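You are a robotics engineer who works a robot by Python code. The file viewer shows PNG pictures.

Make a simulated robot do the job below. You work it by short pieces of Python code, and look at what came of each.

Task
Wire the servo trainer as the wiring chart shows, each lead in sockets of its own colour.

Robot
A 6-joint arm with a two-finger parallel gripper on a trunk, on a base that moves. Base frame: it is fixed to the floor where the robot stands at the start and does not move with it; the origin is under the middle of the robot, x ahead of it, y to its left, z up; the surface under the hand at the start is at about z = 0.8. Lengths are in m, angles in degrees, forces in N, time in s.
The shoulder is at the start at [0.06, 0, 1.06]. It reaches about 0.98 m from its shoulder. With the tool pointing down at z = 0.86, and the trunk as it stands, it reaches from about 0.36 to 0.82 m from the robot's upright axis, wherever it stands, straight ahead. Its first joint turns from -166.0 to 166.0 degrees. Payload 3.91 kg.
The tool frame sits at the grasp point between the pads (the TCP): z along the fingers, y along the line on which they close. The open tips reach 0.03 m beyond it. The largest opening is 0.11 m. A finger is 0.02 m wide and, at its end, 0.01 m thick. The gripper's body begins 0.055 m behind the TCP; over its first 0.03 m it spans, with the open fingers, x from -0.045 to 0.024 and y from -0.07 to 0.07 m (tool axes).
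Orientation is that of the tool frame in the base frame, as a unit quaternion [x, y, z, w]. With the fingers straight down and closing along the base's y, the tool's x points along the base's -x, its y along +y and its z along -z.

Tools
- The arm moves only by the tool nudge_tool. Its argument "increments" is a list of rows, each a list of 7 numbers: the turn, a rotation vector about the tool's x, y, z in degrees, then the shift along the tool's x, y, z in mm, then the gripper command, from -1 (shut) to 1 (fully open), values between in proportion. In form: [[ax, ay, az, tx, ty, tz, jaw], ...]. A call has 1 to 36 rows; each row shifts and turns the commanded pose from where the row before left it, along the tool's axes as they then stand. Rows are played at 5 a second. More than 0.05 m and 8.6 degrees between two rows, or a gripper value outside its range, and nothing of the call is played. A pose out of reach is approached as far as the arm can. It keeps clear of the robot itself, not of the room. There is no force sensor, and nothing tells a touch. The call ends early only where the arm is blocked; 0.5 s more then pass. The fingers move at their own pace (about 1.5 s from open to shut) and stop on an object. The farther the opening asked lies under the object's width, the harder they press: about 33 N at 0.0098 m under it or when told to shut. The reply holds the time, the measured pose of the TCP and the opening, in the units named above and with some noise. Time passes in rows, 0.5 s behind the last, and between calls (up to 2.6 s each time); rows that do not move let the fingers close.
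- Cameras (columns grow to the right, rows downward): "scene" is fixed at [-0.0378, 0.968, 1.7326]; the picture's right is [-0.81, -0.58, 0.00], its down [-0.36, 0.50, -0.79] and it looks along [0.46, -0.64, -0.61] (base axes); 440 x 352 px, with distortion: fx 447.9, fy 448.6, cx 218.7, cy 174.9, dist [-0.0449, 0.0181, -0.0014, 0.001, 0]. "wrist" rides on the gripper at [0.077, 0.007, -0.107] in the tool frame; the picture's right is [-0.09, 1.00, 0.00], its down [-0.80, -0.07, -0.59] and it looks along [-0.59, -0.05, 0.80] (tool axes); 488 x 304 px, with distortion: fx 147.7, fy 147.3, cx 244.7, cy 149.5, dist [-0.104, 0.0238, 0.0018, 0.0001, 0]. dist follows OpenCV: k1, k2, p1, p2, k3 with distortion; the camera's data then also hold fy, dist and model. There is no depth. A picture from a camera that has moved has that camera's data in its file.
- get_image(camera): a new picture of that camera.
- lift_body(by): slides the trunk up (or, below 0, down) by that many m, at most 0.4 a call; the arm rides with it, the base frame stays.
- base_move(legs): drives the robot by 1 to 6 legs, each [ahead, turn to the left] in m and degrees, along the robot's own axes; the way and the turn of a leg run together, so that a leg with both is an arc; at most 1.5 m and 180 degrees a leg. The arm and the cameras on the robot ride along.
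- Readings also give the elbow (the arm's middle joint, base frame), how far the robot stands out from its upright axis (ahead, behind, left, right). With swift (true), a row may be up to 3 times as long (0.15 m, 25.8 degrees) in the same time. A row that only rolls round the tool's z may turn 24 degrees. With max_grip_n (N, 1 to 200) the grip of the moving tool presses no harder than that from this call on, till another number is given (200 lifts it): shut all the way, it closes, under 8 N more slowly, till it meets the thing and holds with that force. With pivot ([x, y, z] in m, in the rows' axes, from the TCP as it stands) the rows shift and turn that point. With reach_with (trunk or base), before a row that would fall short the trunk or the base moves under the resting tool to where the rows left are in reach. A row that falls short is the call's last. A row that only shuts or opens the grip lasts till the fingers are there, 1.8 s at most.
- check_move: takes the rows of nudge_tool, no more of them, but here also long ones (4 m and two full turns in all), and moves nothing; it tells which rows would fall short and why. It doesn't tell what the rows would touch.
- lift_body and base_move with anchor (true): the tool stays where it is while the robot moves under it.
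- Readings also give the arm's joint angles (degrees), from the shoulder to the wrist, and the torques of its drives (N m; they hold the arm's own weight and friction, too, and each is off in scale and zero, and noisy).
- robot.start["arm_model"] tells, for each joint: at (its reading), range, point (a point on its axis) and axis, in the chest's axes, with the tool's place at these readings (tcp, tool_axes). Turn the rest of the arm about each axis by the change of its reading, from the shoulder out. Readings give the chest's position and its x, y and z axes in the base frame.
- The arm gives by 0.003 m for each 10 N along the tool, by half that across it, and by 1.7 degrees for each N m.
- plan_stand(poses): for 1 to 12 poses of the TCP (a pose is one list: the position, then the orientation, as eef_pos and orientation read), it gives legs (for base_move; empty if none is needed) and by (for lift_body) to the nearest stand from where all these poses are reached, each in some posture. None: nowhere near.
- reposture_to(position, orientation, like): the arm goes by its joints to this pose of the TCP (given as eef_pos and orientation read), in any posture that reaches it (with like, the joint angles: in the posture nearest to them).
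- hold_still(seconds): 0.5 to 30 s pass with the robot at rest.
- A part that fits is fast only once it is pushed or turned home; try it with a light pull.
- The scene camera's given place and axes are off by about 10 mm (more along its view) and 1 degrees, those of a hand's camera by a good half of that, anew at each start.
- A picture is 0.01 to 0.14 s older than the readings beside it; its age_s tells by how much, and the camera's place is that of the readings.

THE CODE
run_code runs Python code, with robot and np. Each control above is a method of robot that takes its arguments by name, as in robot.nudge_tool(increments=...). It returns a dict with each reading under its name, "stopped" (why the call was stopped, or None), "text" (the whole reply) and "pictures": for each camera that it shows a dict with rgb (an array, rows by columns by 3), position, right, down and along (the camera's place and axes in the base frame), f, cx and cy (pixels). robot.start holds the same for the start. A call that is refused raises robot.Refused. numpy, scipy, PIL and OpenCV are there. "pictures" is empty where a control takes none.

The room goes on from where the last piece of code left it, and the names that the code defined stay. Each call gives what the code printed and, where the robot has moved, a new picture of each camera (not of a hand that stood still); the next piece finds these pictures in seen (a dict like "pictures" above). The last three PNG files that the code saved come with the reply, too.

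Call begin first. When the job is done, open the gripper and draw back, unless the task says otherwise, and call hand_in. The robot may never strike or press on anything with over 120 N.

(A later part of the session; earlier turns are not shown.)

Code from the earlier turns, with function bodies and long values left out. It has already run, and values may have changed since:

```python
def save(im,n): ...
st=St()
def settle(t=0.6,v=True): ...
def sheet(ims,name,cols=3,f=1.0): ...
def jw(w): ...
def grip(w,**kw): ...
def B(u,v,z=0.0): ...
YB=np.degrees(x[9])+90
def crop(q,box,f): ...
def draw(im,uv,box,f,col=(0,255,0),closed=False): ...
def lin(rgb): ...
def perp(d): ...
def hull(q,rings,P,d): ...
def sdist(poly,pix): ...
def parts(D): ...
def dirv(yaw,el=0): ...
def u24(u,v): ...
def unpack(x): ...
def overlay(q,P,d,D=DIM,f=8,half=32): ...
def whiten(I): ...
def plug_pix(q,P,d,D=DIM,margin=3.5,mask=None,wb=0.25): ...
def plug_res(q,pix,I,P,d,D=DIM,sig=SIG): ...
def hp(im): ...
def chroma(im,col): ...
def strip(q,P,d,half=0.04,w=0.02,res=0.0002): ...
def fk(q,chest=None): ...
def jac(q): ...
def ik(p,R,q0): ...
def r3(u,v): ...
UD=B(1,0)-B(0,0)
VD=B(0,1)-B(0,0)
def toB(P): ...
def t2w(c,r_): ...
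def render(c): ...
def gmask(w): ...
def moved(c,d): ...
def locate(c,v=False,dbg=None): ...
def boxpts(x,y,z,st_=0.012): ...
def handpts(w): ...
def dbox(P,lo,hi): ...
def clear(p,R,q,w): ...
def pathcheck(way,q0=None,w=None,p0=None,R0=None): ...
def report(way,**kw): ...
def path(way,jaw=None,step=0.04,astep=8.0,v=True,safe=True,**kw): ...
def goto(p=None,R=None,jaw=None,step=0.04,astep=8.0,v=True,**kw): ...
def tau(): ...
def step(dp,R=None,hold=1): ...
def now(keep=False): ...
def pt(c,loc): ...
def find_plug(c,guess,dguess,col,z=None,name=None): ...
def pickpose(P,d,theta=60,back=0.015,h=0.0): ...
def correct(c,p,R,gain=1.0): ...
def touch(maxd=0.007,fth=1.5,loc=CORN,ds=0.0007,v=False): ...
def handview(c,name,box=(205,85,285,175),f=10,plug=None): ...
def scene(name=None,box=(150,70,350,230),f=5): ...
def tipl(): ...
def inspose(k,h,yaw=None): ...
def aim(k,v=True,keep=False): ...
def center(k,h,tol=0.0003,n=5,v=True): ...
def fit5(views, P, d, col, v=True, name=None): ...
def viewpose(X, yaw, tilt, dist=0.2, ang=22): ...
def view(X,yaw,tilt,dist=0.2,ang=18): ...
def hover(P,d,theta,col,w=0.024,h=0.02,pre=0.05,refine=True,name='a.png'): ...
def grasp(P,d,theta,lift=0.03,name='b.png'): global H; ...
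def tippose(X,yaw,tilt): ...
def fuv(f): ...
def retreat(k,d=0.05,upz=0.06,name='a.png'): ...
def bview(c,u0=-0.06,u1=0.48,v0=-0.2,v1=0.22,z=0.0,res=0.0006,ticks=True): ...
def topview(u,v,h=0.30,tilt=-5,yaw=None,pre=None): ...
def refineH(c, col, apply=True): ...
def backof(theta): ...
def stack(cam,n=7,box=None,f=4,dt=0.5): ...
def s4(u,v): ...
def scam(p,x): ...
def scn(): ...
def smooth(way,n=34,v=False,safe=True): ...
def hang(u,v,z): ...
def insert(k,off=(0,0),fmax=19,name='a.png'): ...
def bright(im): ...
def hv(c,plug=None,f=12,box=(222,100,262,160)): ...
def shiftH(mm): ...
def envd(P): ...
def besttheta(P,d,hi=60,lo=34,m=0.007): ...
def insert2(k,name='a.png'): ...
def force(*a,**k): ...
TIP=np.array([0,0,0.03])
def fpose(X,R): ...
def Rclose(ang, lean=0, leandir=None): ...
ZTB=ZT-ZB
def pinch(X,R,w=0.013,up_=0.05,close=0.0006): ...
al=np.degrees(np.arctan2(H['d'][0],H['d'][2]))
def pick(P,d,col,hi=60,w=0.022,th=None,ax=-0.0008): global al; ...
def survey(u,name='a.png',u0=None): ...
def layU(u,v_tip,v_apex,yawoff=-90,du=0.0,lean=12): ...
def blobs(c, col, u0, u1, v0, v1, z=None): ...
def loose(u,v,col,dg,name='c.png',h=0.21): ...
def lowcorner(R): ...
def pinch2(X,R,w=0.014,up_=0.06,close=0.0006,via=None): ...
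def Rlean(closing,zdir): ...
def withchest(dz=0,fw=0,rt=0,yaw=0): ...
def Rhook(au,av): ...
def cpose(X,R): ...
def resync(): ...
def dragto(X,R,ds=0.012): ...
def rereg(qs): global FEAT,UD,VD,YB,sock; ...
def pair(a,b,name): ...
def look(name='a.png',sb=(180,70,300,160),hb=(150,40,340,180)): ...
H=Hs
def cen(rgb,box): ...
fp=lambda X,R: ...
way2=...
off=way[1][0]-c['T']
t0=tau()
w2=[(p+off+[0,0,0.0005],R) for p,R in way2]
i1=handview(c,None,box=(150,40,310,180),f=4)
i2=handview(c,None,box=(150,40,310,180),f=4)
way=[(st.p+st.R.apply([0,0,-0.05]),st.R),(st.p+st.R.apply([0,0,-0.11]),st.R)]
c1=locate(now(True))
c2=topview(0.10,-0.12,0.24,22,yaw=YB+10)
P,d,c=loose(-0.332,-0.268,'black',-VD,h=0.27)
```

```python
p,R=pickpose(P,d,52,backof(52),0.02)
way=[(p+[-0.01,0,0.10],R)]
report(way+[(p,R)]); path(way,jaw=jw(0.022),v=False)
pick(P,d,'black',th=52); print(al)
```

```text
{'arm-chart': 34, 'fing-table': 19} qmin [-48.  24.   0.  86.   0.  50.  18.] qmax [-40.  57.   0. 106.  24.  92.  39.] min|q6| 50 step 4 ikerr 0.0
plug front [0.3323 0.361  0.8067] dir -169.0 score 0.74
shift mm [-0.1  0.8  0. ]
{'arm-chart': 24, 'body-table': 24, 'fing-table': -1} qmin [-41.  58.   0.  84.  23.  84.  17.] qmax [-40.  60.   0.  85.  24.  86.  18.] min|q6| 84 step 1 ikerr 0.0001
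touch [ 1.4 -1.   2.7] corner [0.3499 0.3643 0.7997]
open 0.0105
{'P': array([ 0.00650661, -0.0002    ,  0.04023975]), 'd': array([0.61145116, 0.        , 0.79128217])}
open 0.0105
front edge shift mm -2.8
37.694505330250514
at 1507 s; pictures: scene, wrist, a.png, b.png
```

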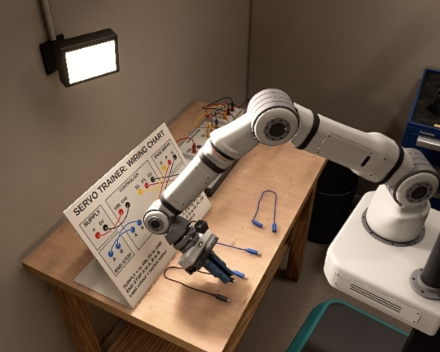

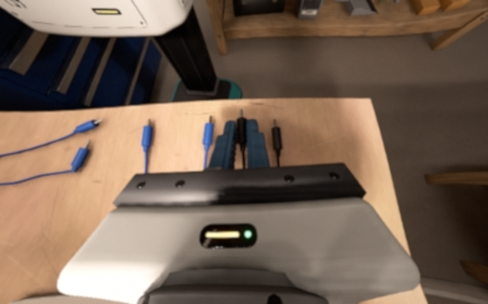

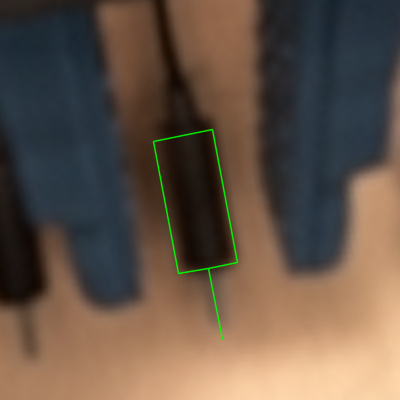

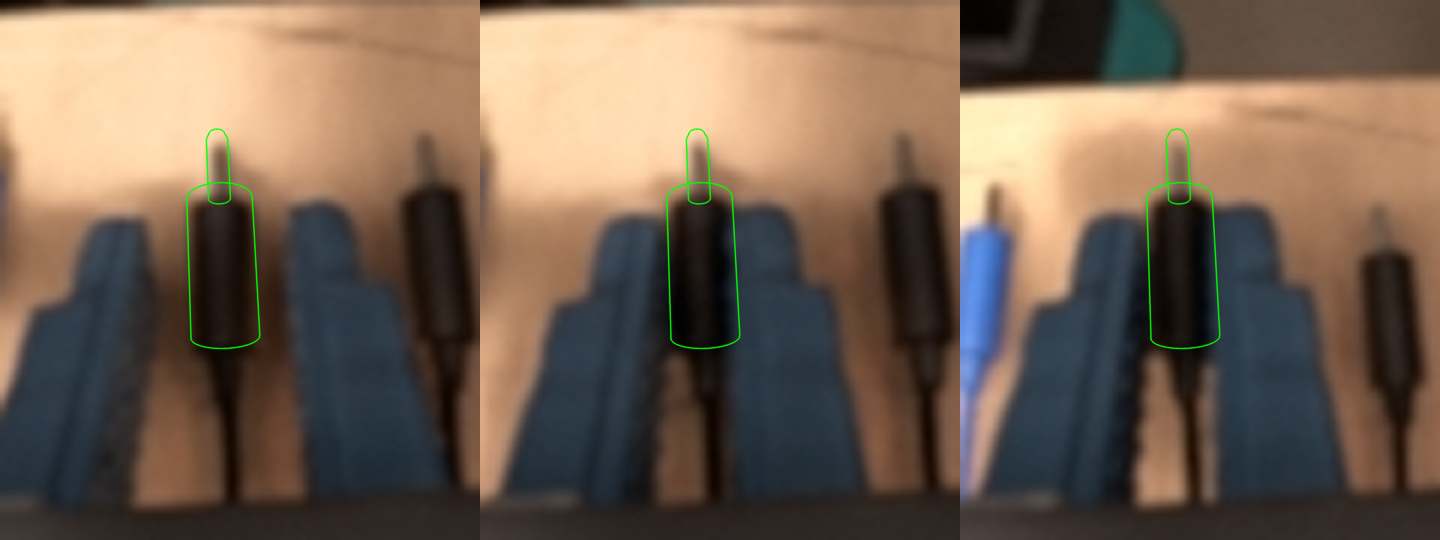

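```python
H['P']=H['P']+H['d']*(-0.0012)
way=[tippose(B(-0.335,-0.285,0.07),YB,-42),tippose(B(-0.345,-0.25,0.17),YB,-18),hang(-0.355,-0.21,1.09)]
report(way); smooth(way,36); settle(0.5,v=False); i1=scene(None,box=(130,130,290,320),f=4)
way=[hang(-0.35,-0.19,1.13)]; report(way); smooth(way,14); settle(0.5,v=False); i2=scene(None,box=(130,130,290,320),f=4)
pair(i1,i2,'a.png')
```

```text
{} qmin [-53.  13.   0.  86.   0.  61.  18.] qmax [-40.  56.   0. 105.  23.  87.  44.] min|q6| 61 step 4 ikerr 0.0
{} qmin [-52.  13.   0.  99.   0.  61.  42.] qmax [-51.  14.   0. 105.   0.  68.  44.] min|q6| 61 step 2 ikerr 0.0
at 1519 s; pictures: scene, wrist, a.png
```

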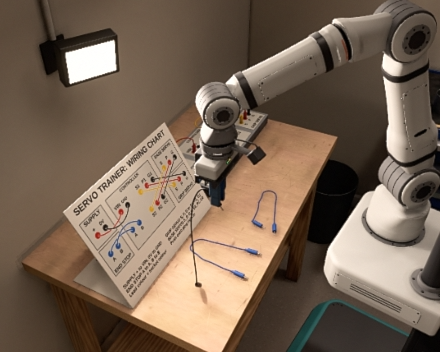

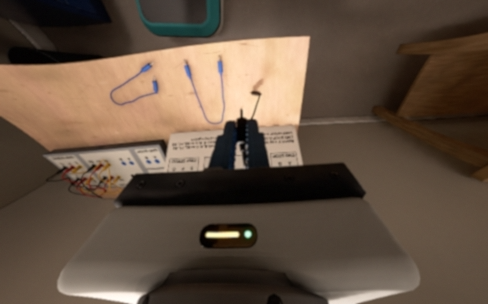

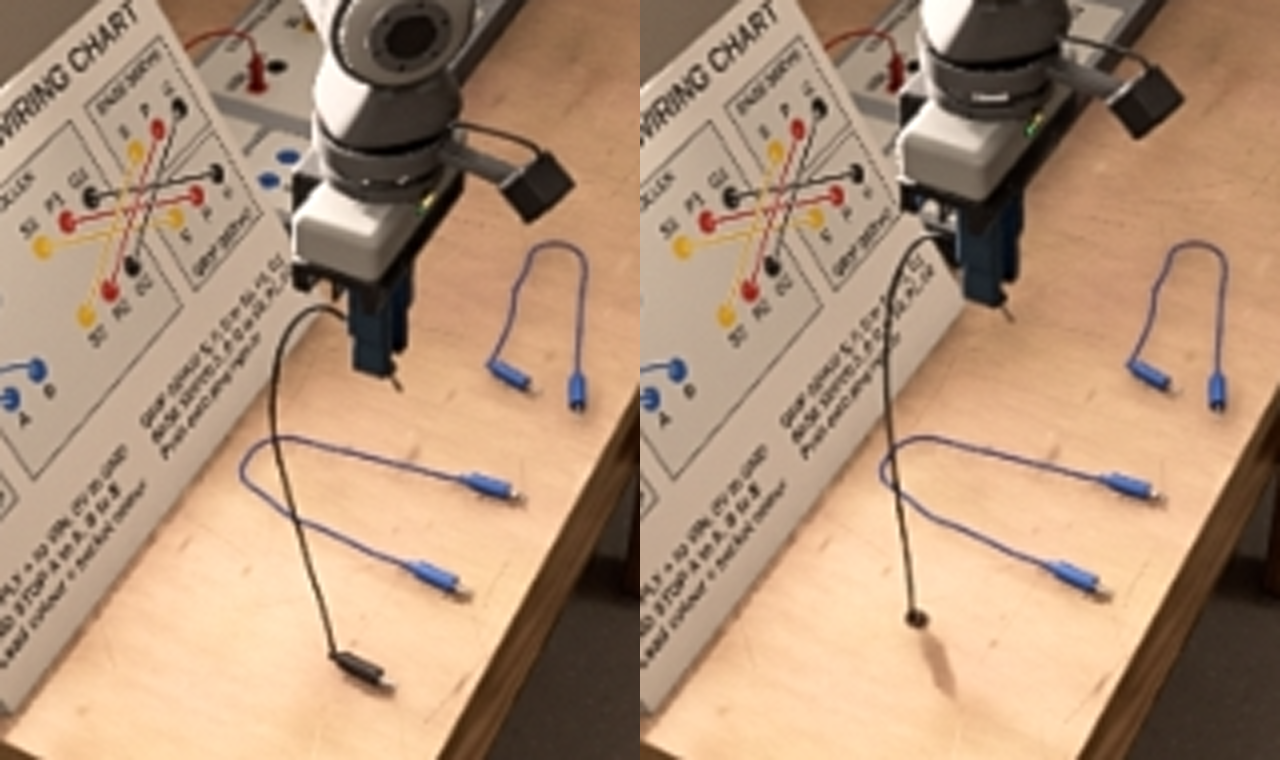

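```python
way=[hang(-0.34,-0.19,1.175),hang(-0.1,-0.18,1.18),hang(0.14,-0.175,1.175)]
smooth([hang(-0.35,-0.19,1.175)],8)
report(way); smooth(way,36); settle(2,v=False)
ims=[]
for i in range(4): ims.append(scene(None,box=(220,40,320,220),f=4)); 
sheet(ims,'a.png',4)
```

```text
{} qmin [-50.  -4.   0.  94.   0.  72. -24.] qmax [ 15.  12.   0. 112.   0.  74.  42.] min|q6| 72 step 3 ikerr 0.0
at 1534 s; pictures: scene, wrist, a.png
```

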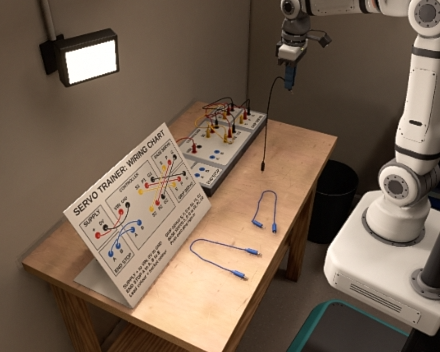

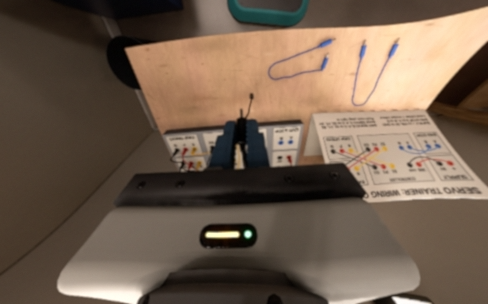

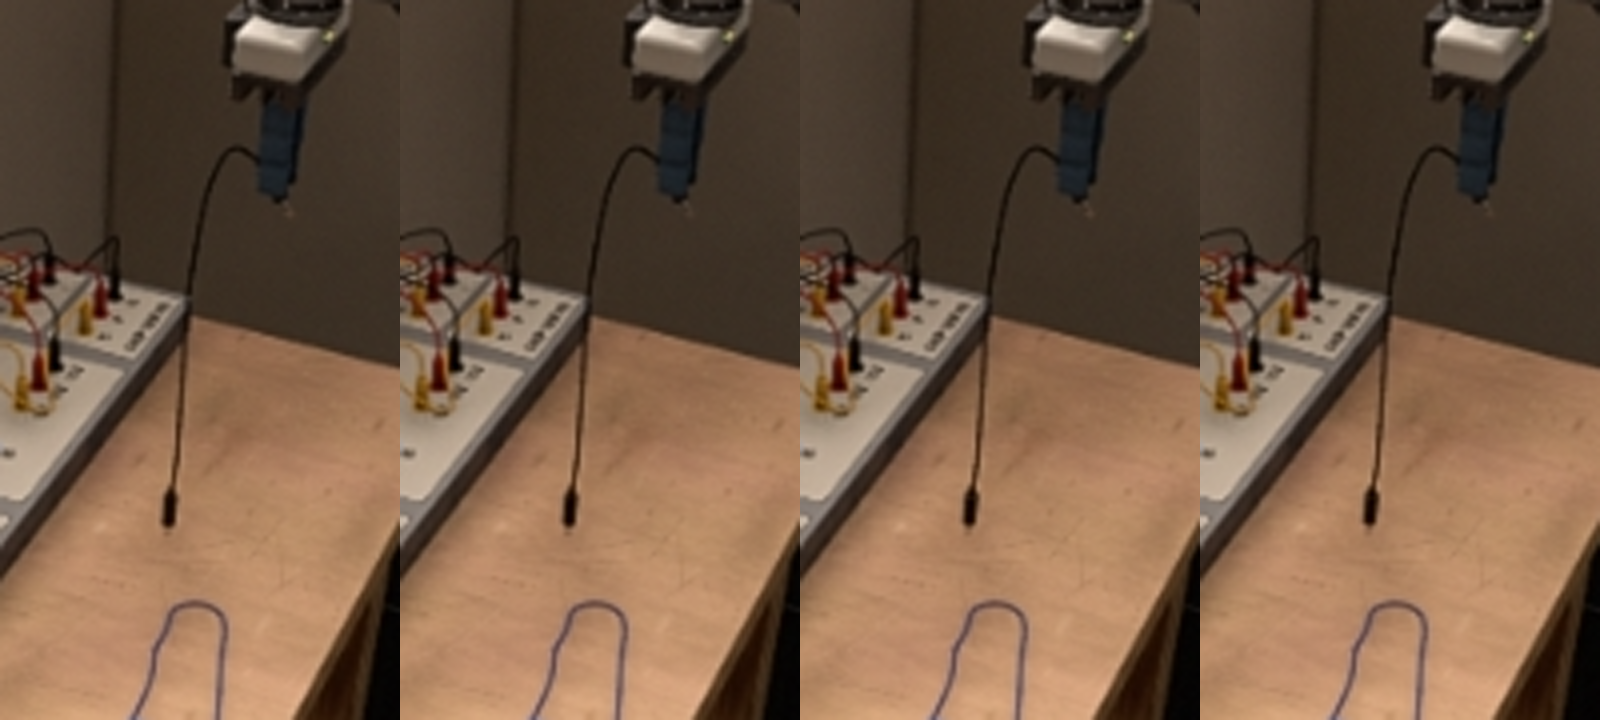

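```python
smooth([hang(0.09,-0.145,1.165)],14); settle(1,v=False)
way=[hang(0.092,-0.146,1.128),hang(0.12,-0.158,1.105),hang(0.17,-0.18,1.07),hang(0.19,-0.19,1.04)]
report(way); smooth(way,26); settle(0.5,v=False)
c=look(sb=(200,90,320,230),hb=(150,20,340,180))
save(bview(c,-0.05,0.3,-0.32,-0.05,z=ZTB+0.005,res=0.0005),'b.png')
```

```text
{} qmin [  7.   3.   0. 107.  -0.  51. -31.] qmax [ 22.  10.   0. 119.   0.  70. -15.] min|q6| 51 step 3 ikerr 0.0
at 1545 s; pictures: scene, wrist, a.png, b.png
```

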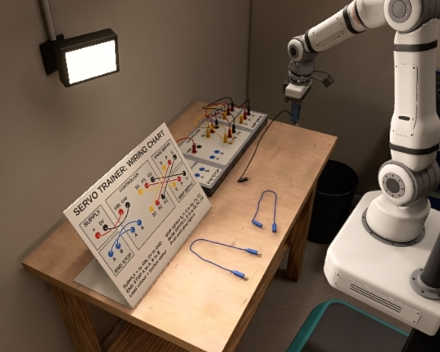

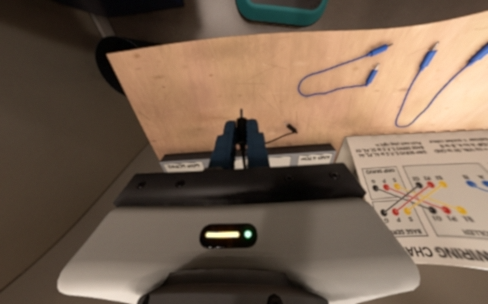

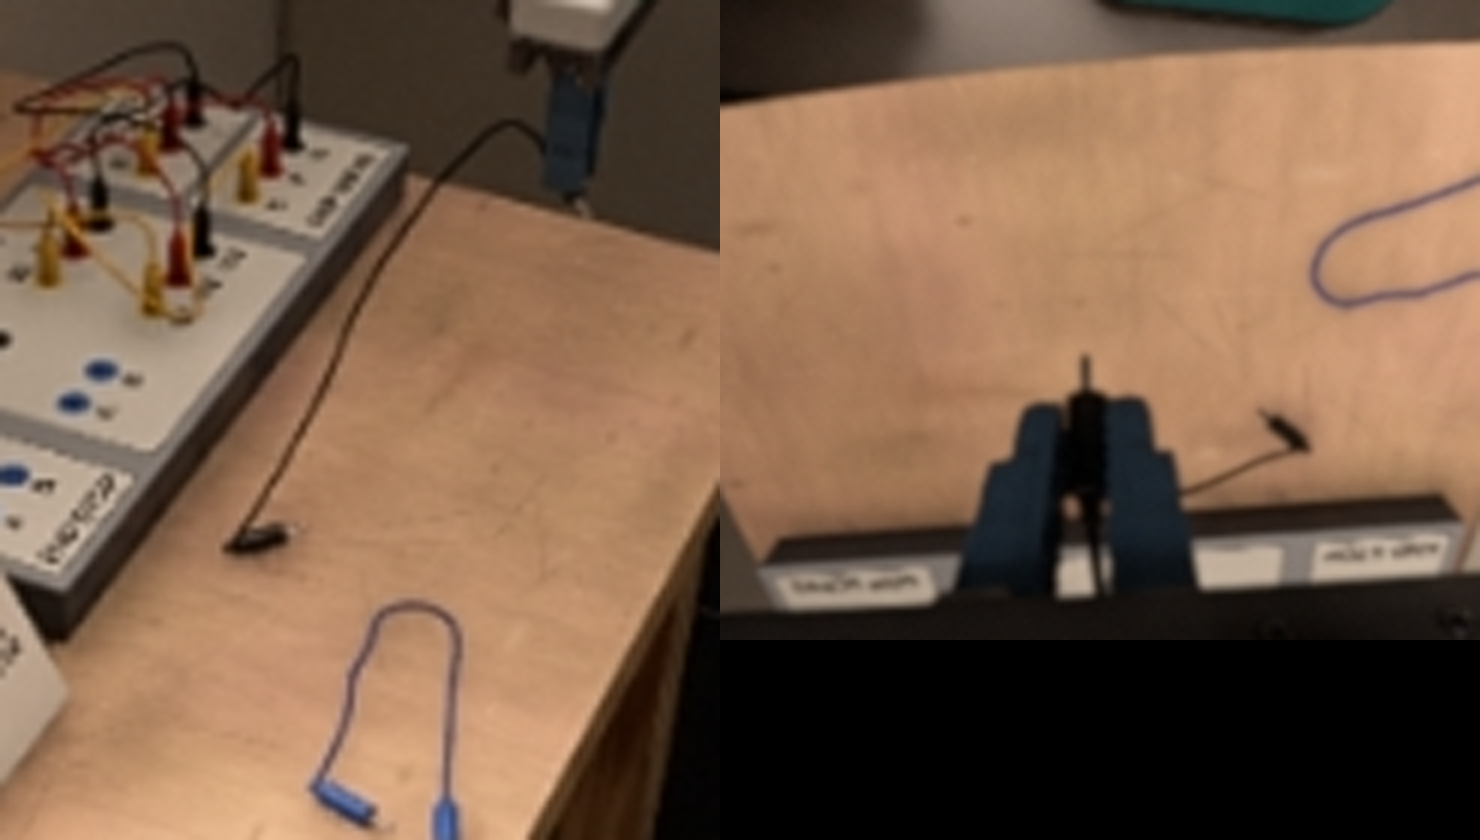

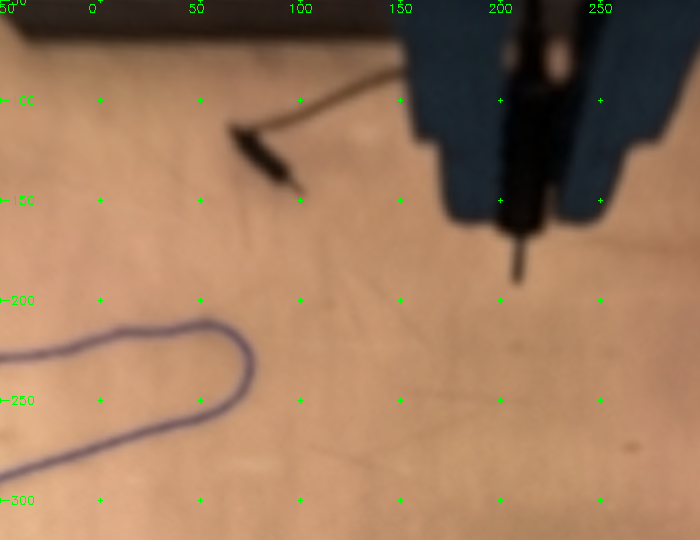

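```python
way=[hang(0.17,-0.20,1.065),hang(0.25,-0.205,1.065)]
report(way); smooth(way,20); settle(0.5,v=False)
c=look(sb=(200,90,320,230),hb=(150,20,340,180))
save(bview(c,-0.05,0.3,-0.32,-0.05,z=ZTB+0.005,res=0.0005),'b.png')
```

```text
{} qmin [ 21.   6.   0. 113.  -0.  51. -39.] qmax [ 30.  11.   0. 120.   0.  56. -29.] min|q6| 51 step 2 ikerr 0.0
at 1553 s; pictures: scene, wrist, a.png, b.png
```

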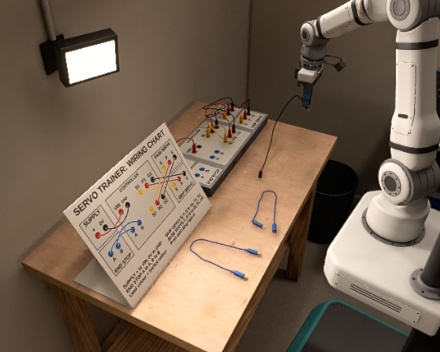

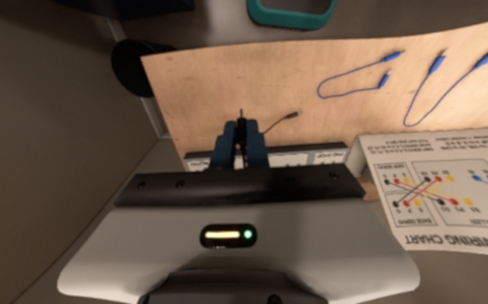

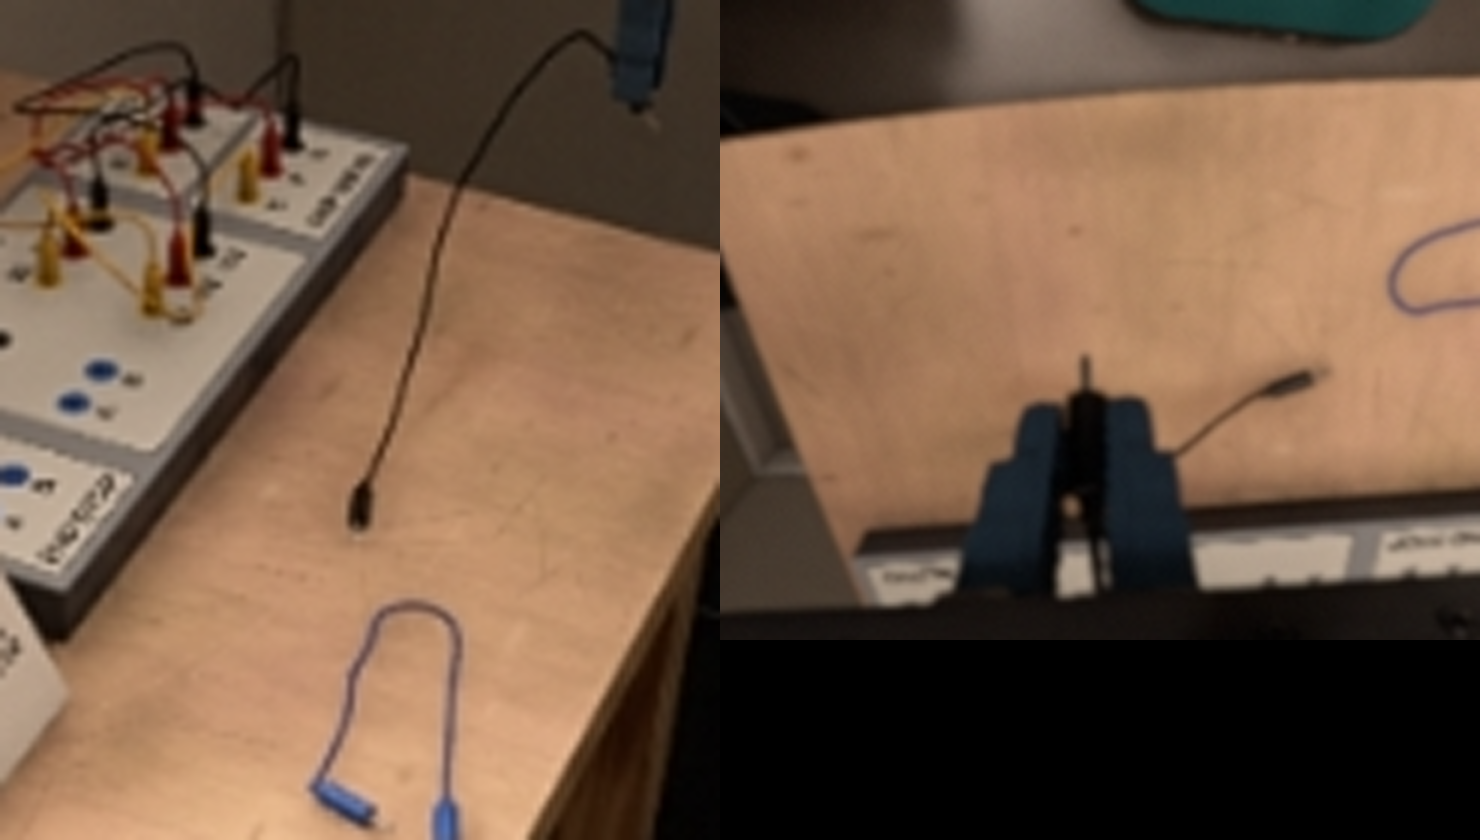

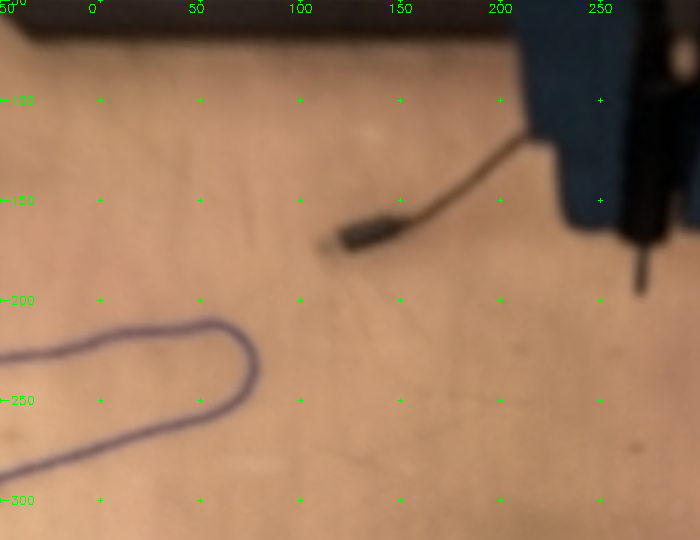

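```python
way=[tippose(B(0.15,-0.21,0.15),YB-5,3),tippose(B(0.105,-0.12,0.09),YB-5,15),tippose(B(0.125,-0.01,0.05),YB+6,27),tippose(B(0.145,0.05,0.025),YB+10,35),inspose('GND',0.012,YB+10)]
report(way); smooth(way,36); settle(0.6,v=False)
c,e=aim('GND'); look(sb=(170,90,290,210));
```

```text
{'fing-board': 30, 'fing-plugs': 17} qmin [  6.  11.   0.  97.   0.  18. -96.] qmax [ 30.  44.   0. 117.  73.  56. -15.] min|q6| 18 step 8 ikerr 0.0
tip-sock u,v,z mm [1.9  2.61 7.95] n 10 rms 0.14 axis [-0.3  0.2]
at 1564 s; pictures: scene, wrist, a.png
```

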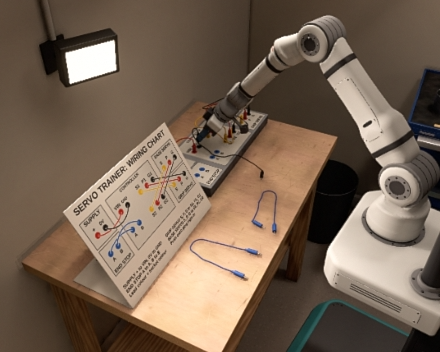

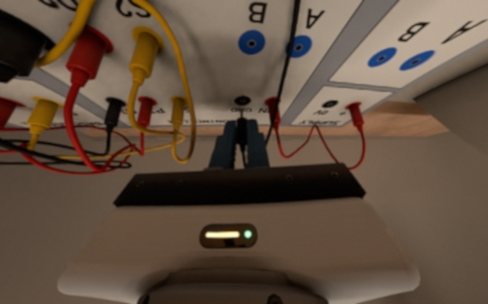

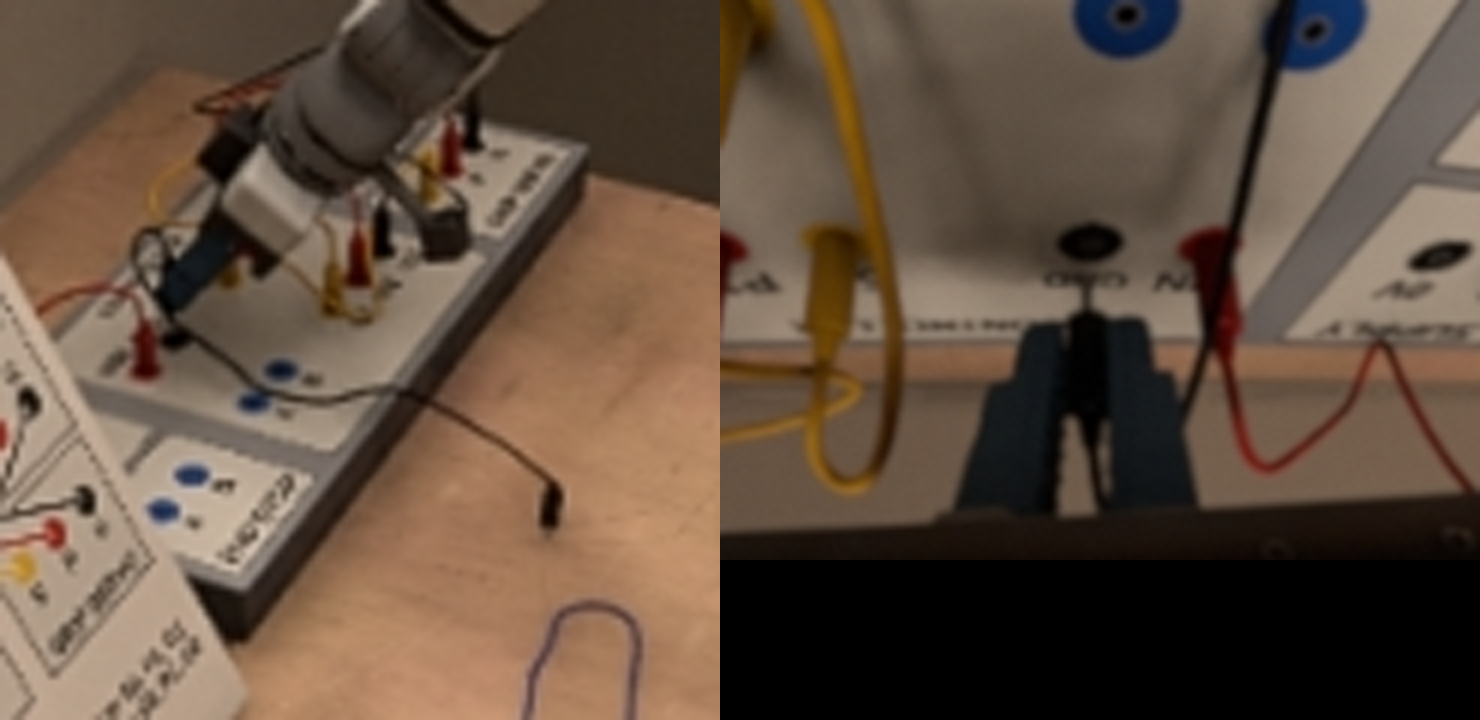

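```python
r=insert2('GND'); print(r)
if r=='home': retreat('GND',d=0.06,upz=0.08,name='b.png')
```

```text
0.6,0.4,2.4:-2 -0.3,0.3,1.0:-1 0.7,0.7,-0.7:-1 0.3,-0.4,-1.0:-1 -0.7,0.2,-1.8:-0 -0.2,-0.4,-1.8:0 0.1,-0.4,-2.0:1 0.4,0.4,-4.0:2 0.4,0.4,-4.2:1 0.4,0.5,-5.1:2 0.4,0.5,-5.5:3 0.4,0.4,-7.6:2 0.5,0.4,-8.1:3 0.4,0.5,-9.0:4 0.5,0.4,-9.5:5 0.5,0.5,-9.9:9 0.5,0.4,-12.9:8 0.5,0.4,-14.6:8 0.5,0.4,-14.6:8 0.5,0.4,-14.7:10 0.5,0.5,-14.6:14 0.5,0.5,-14.6:15 0.5,0.6,-14.6:16 0.5,0.6,-14.6:20
GND home F [ 0.   3.6 20. ] n 10 axis [1.3 0.5] open 0.0104
eased [-0.4  1.   1.7] -14.78
tip-sock u,v,z mm [ -0.39   0.14 -15.93] n 8 rms 0.16 axis [0.  0.3]
home
F [-0.2 -2.6  2.7]
at 1590 s; pictures: scene, wrist, a.png, b.png
```

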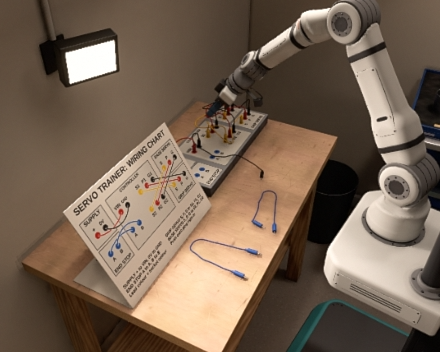

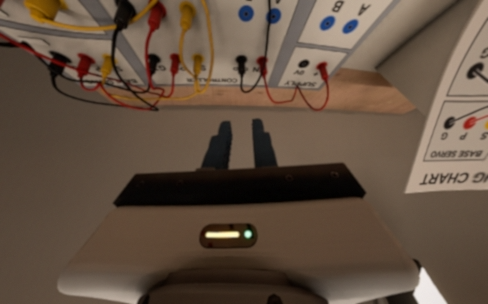

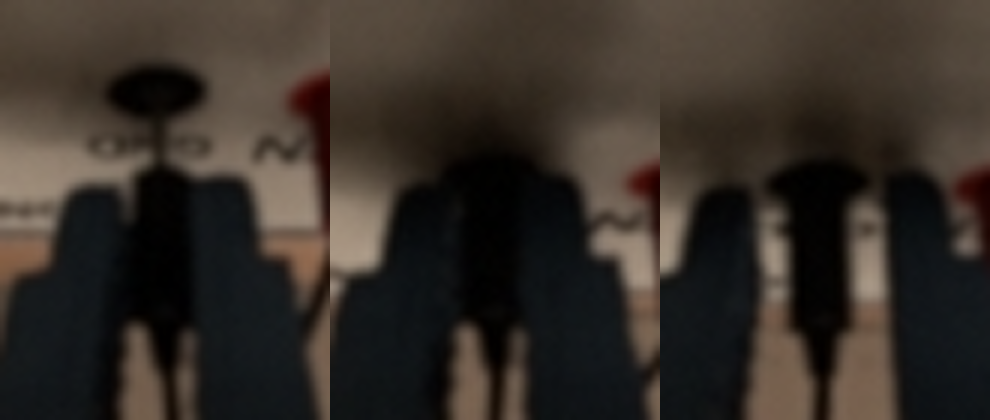

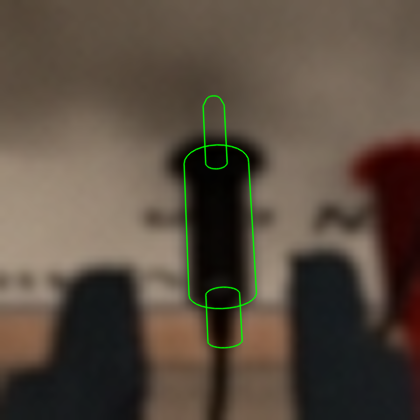

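```python
grip(0.11)
P,d,c=loose(0.135,-0.166,'black',-UD,h=0.24)
th=besttheta(P,d)
```

```text
plug front [ 0.5069 -0.0732  0.8067] dir 115.5 score 0.87
uv [ 0.123 -0.177 -0.034]
theta 60 {'body-table': 12, 'fing-table': -1, 'body-board': 17} [26. 61.  0. 86. 33. 87. 19.]
at 1594 s; pictures: scene, wrist, c.png
```

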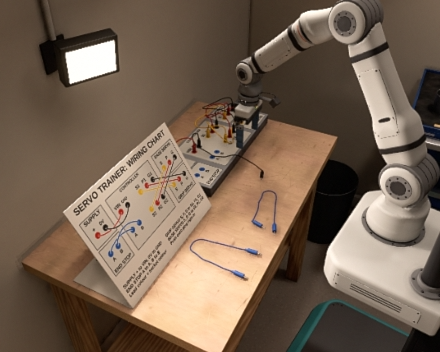

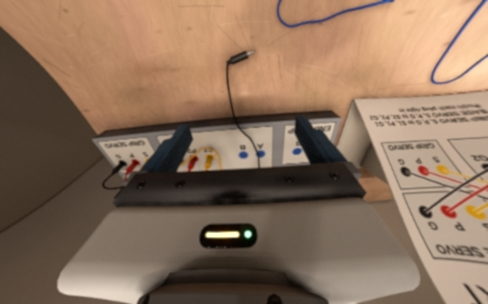

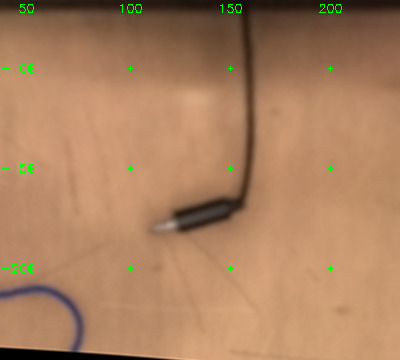

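```python
p,R=pickpose(P,d,52,backof(52),0.02)
way=[(p+[-0.02,0,0.10],R)]
report(way); path(way,jaw=jw(0.022),v=False)
pick(P,d,'black',th=52); print(al)
```

```text
{} qmin [  8.  28.   0.  95.   0.  47. -17.] qmax [ 26.  43.   0. 105.  29.  86.  24.] min|q6| 47 step 4 ikerr 0.0
plug front [ 0.5055 -0.0724  0.8067] dir 115.9 score 0.81
shift mm [-1.4  0.9  0. ]
{'body-table': 24, 'fing-table': -1, 'body-board': 23} qmin [25. 55.  0. 90. 30. 79. 20.] qmax [25. 57.  0. 91. 31. 80. 21.] min|q6| 79 step 1 ikerr 0.0001
touch [-0.3  0.4  3.3] corner [ 0.5128 -0.0865  0.7997]
open 0.0113
{'P': array([ 0.00440059, -0.0002    ,  0.03756884]), 'd': array([0.60969555, 0.        , 0.79263569])}
open 0.0113
front edge shift mm -2.0
37.567492788919814
at 1607 s; pictures: scene, wrist, a.png, b.png
```

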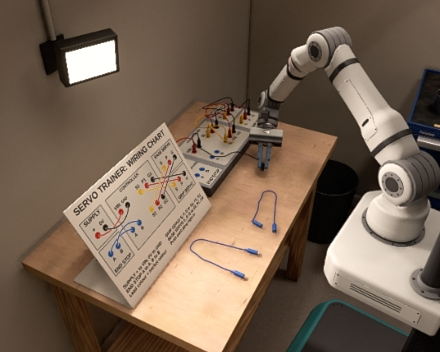

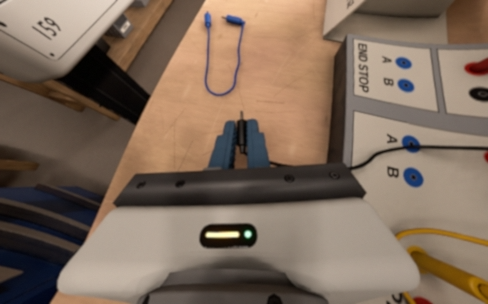

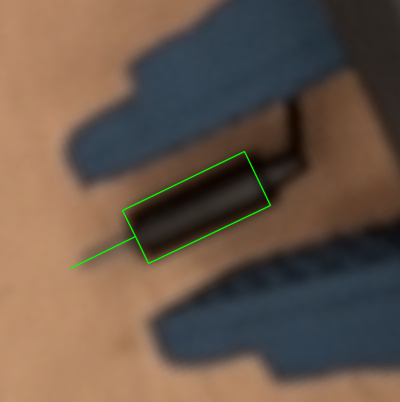

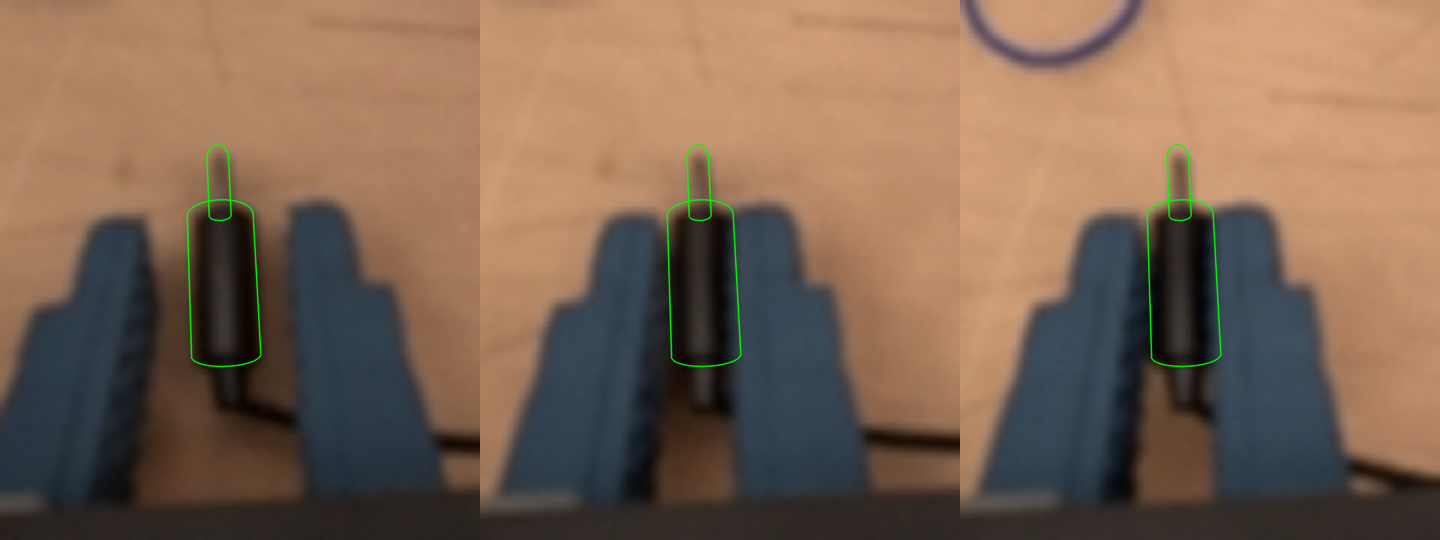

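```python
H['P']=H['P']+H['d']*(-0.0006)
way=[tippose(B(0.125,-0.16,0.06),YB-60,-35),tippose(B(0.125,-0.07,0.16),YB-25,-3),tippose(B(0.11,0.06,0.21),YB+10,25),tippose(B(0.08,0.19,0.19),YB+20,42)]
report(way)
way2=[tippose(B(0.06,0.215,0.11),YB+20,42)]
report(way+way2)
smooth(way,36); settle(0.5,v=False); smooth(way2,12); settle(0.6,v=False)
look(sb=(150,70,270,190),hb=(130,0,360,180));
```

```text
{} qmin [  4.  29.   0.  67.   1.  38. -56.] qmax [25. 54.  0. 92. 36. 81. 23.] min|q6| 38 step 7 ikerr 0.0
{} qmin [  2.  29.   0.  65.   1.  32. -60.] qmax [25. 54.  0. 92. 40. 81. 23.] min|q6| 32 step 7 ikerr 0.0
at 1618 s; pictures: scene, wrist, a.png
```

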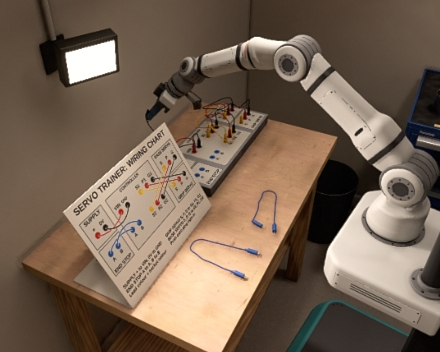

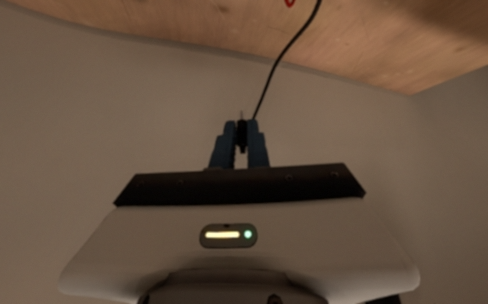

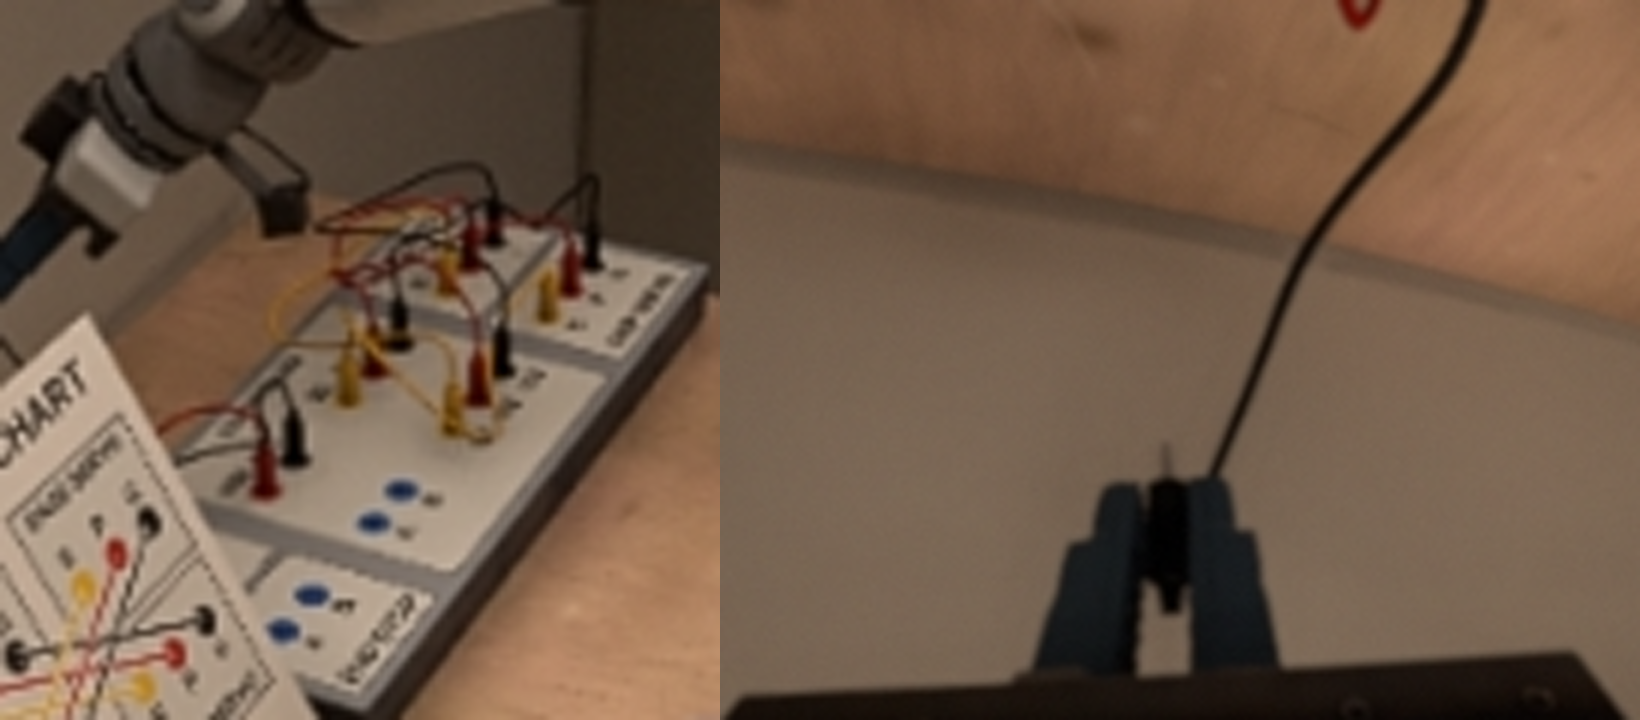

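```python
way=[tippose(B(0.06,0.20,0.085),YB+20,40),tippose(B(0.05,0.12,0.085),YB+20,al),tippose(B(0.04,0.07,0.07),YB+20,al)]
report(way); smooth(way,22); settle(0.6,v=False)
c=look(sb=(150,70,270,190),hb=(130,0,360,180));
```

```text
{} qmin [  2.  36.   0.  64.  40.  21. -85.] qmax [  2.  52.   0. 100.  61.  32. -59.] min|q6| 21 step 5 ikerr 0.0
at 1623 s; pictures: scene, wrist, a.png
```

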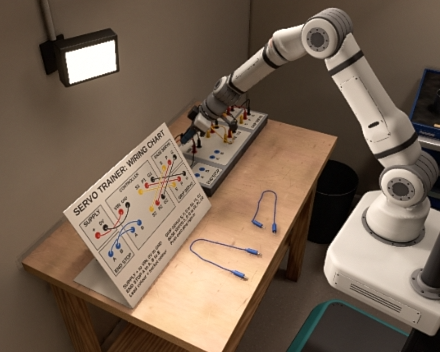

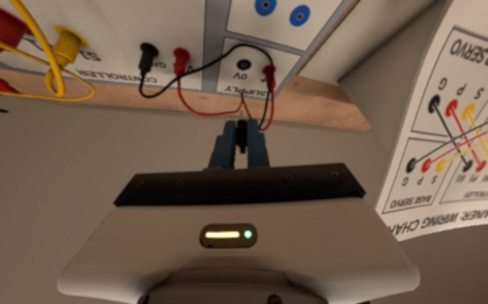

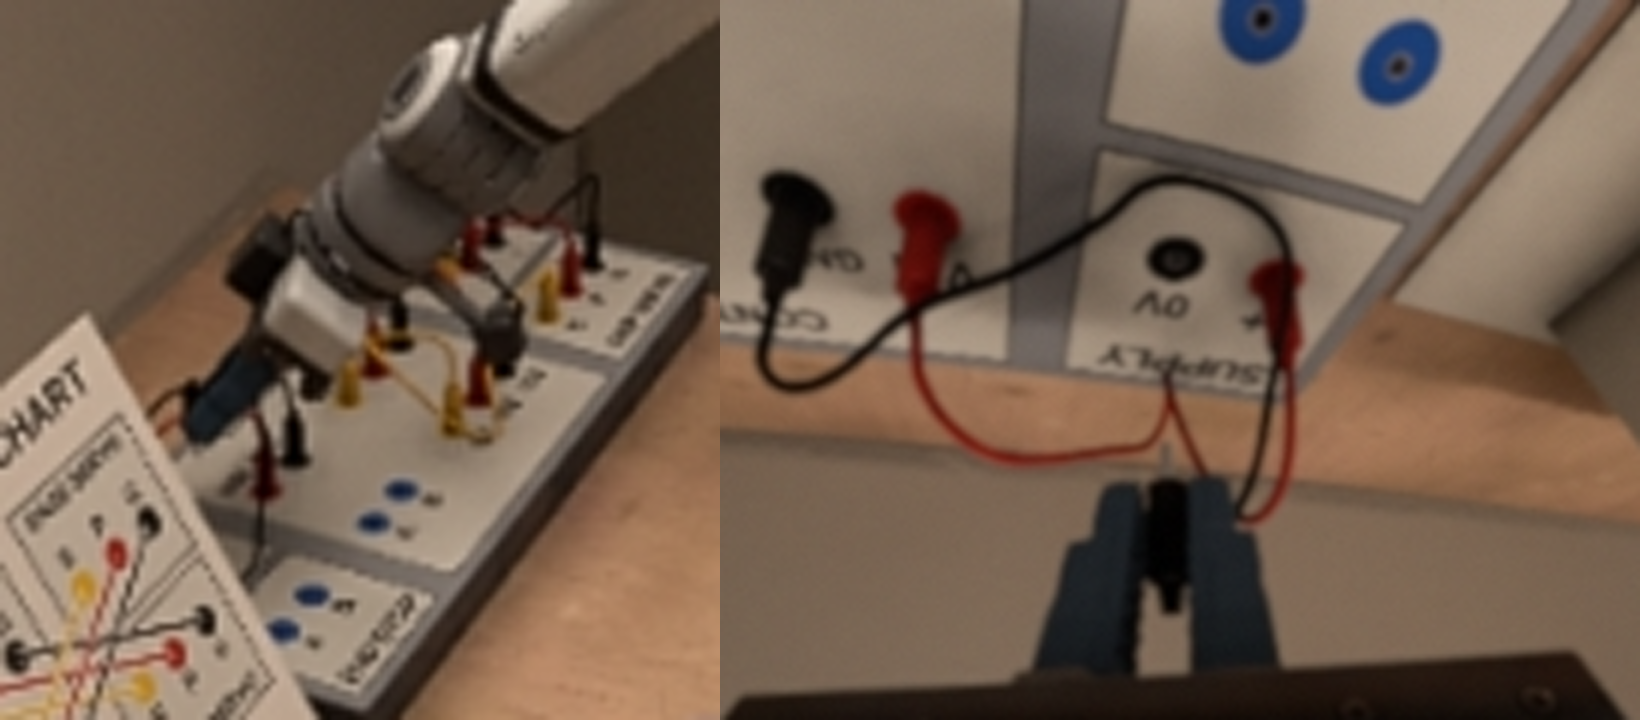

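```python
way=[inspose('S0',0.04,YB+20),inspose('S0',0.012,YB+20)]
report(way); smooth(way,14); settle(0.6,v=False)
c,e=aim('S0'); c=look(sb=(150,70,270,190),hb=(130,0,360,180));
```

```text
{'fing-board': 28, 'fing-plugs': 15} qmin [   2.   37.    0.   99.   62.   19. -103.] qmax [  2.  42.   0. 100.  78.  21. -86.] min|q6| 19 step 4 ikerr 0.0
tip-sock u,v,z mm [0.45 2.27 8.54] n 10 rms 0.15 axis [-0.1  0.1]
at 1627 s; pictures: scene, wrist, a.png
```

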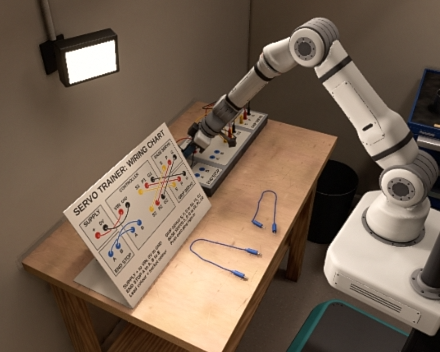

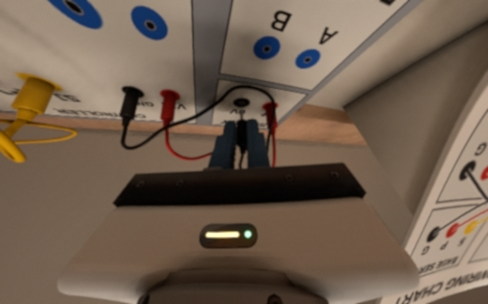

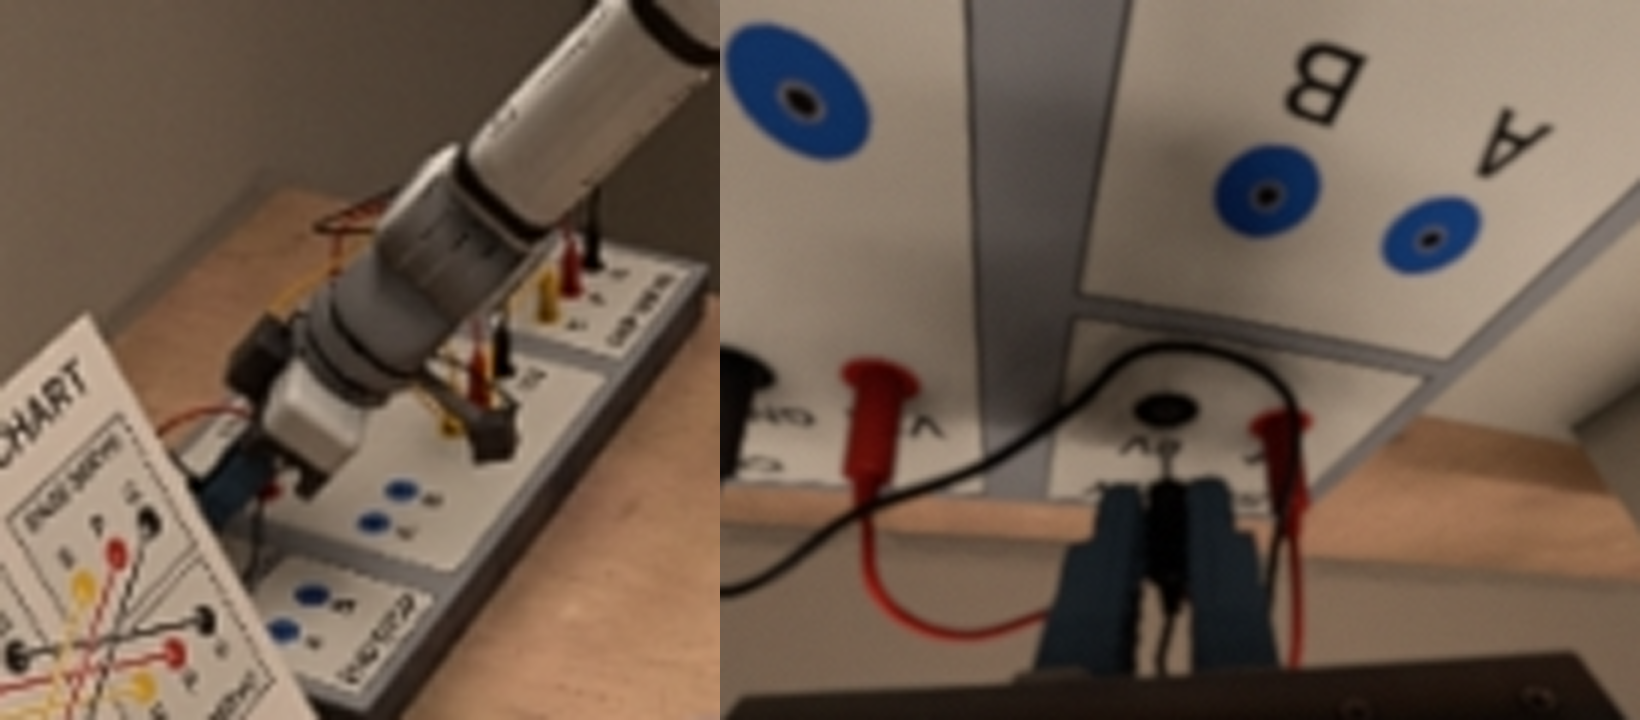

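```python
r=insert2('S0'); print(r)
```

```text
-1.2,0.1,2.9:-1 -1.1,0.3,1.4:-0 0.4,-0.1,0.2:-0 0.4,0.1,-1.3:-1 -0.2,-0.0,-1.7:1 0.2,0.2,-3.5:1 0.2,0.2,-3.5:2 0.2,0.2,-4.5:2 0.3,0.1,-4.9:3 0.2,0.1,-4.9:2 0.2,0.1,-4.9:3 0.2,0.1,-7.5:2 0.3,0.2,-8.1:3 0.2,0.2,-8.9:6 0.2,0.2,-9.1:6 0.2,0.2,-9.7:7 0.2,0.2,-12.0:8 0.1,0.2,-14.2:8 0.2,0.2,-14.2:10 0.2,0.3,-14.1:13 0.2,0.3,-14.1:14 0.1,0.3,-14.2:18 0.1,0.3,-14.1:19
S0 home F [-0.6  2.3 19.3] n 6 axis [1.1 0.6] open 0.0112
eased [1.1 3.7 1.6] -14.17
tip-sock u,v,z mm [ -0.09  -0.53 -15.14] n 6 rms 0.07 axis [-0.1 -0.1]
home
at 1645 s; pictures: scene, wrist, a.png
```

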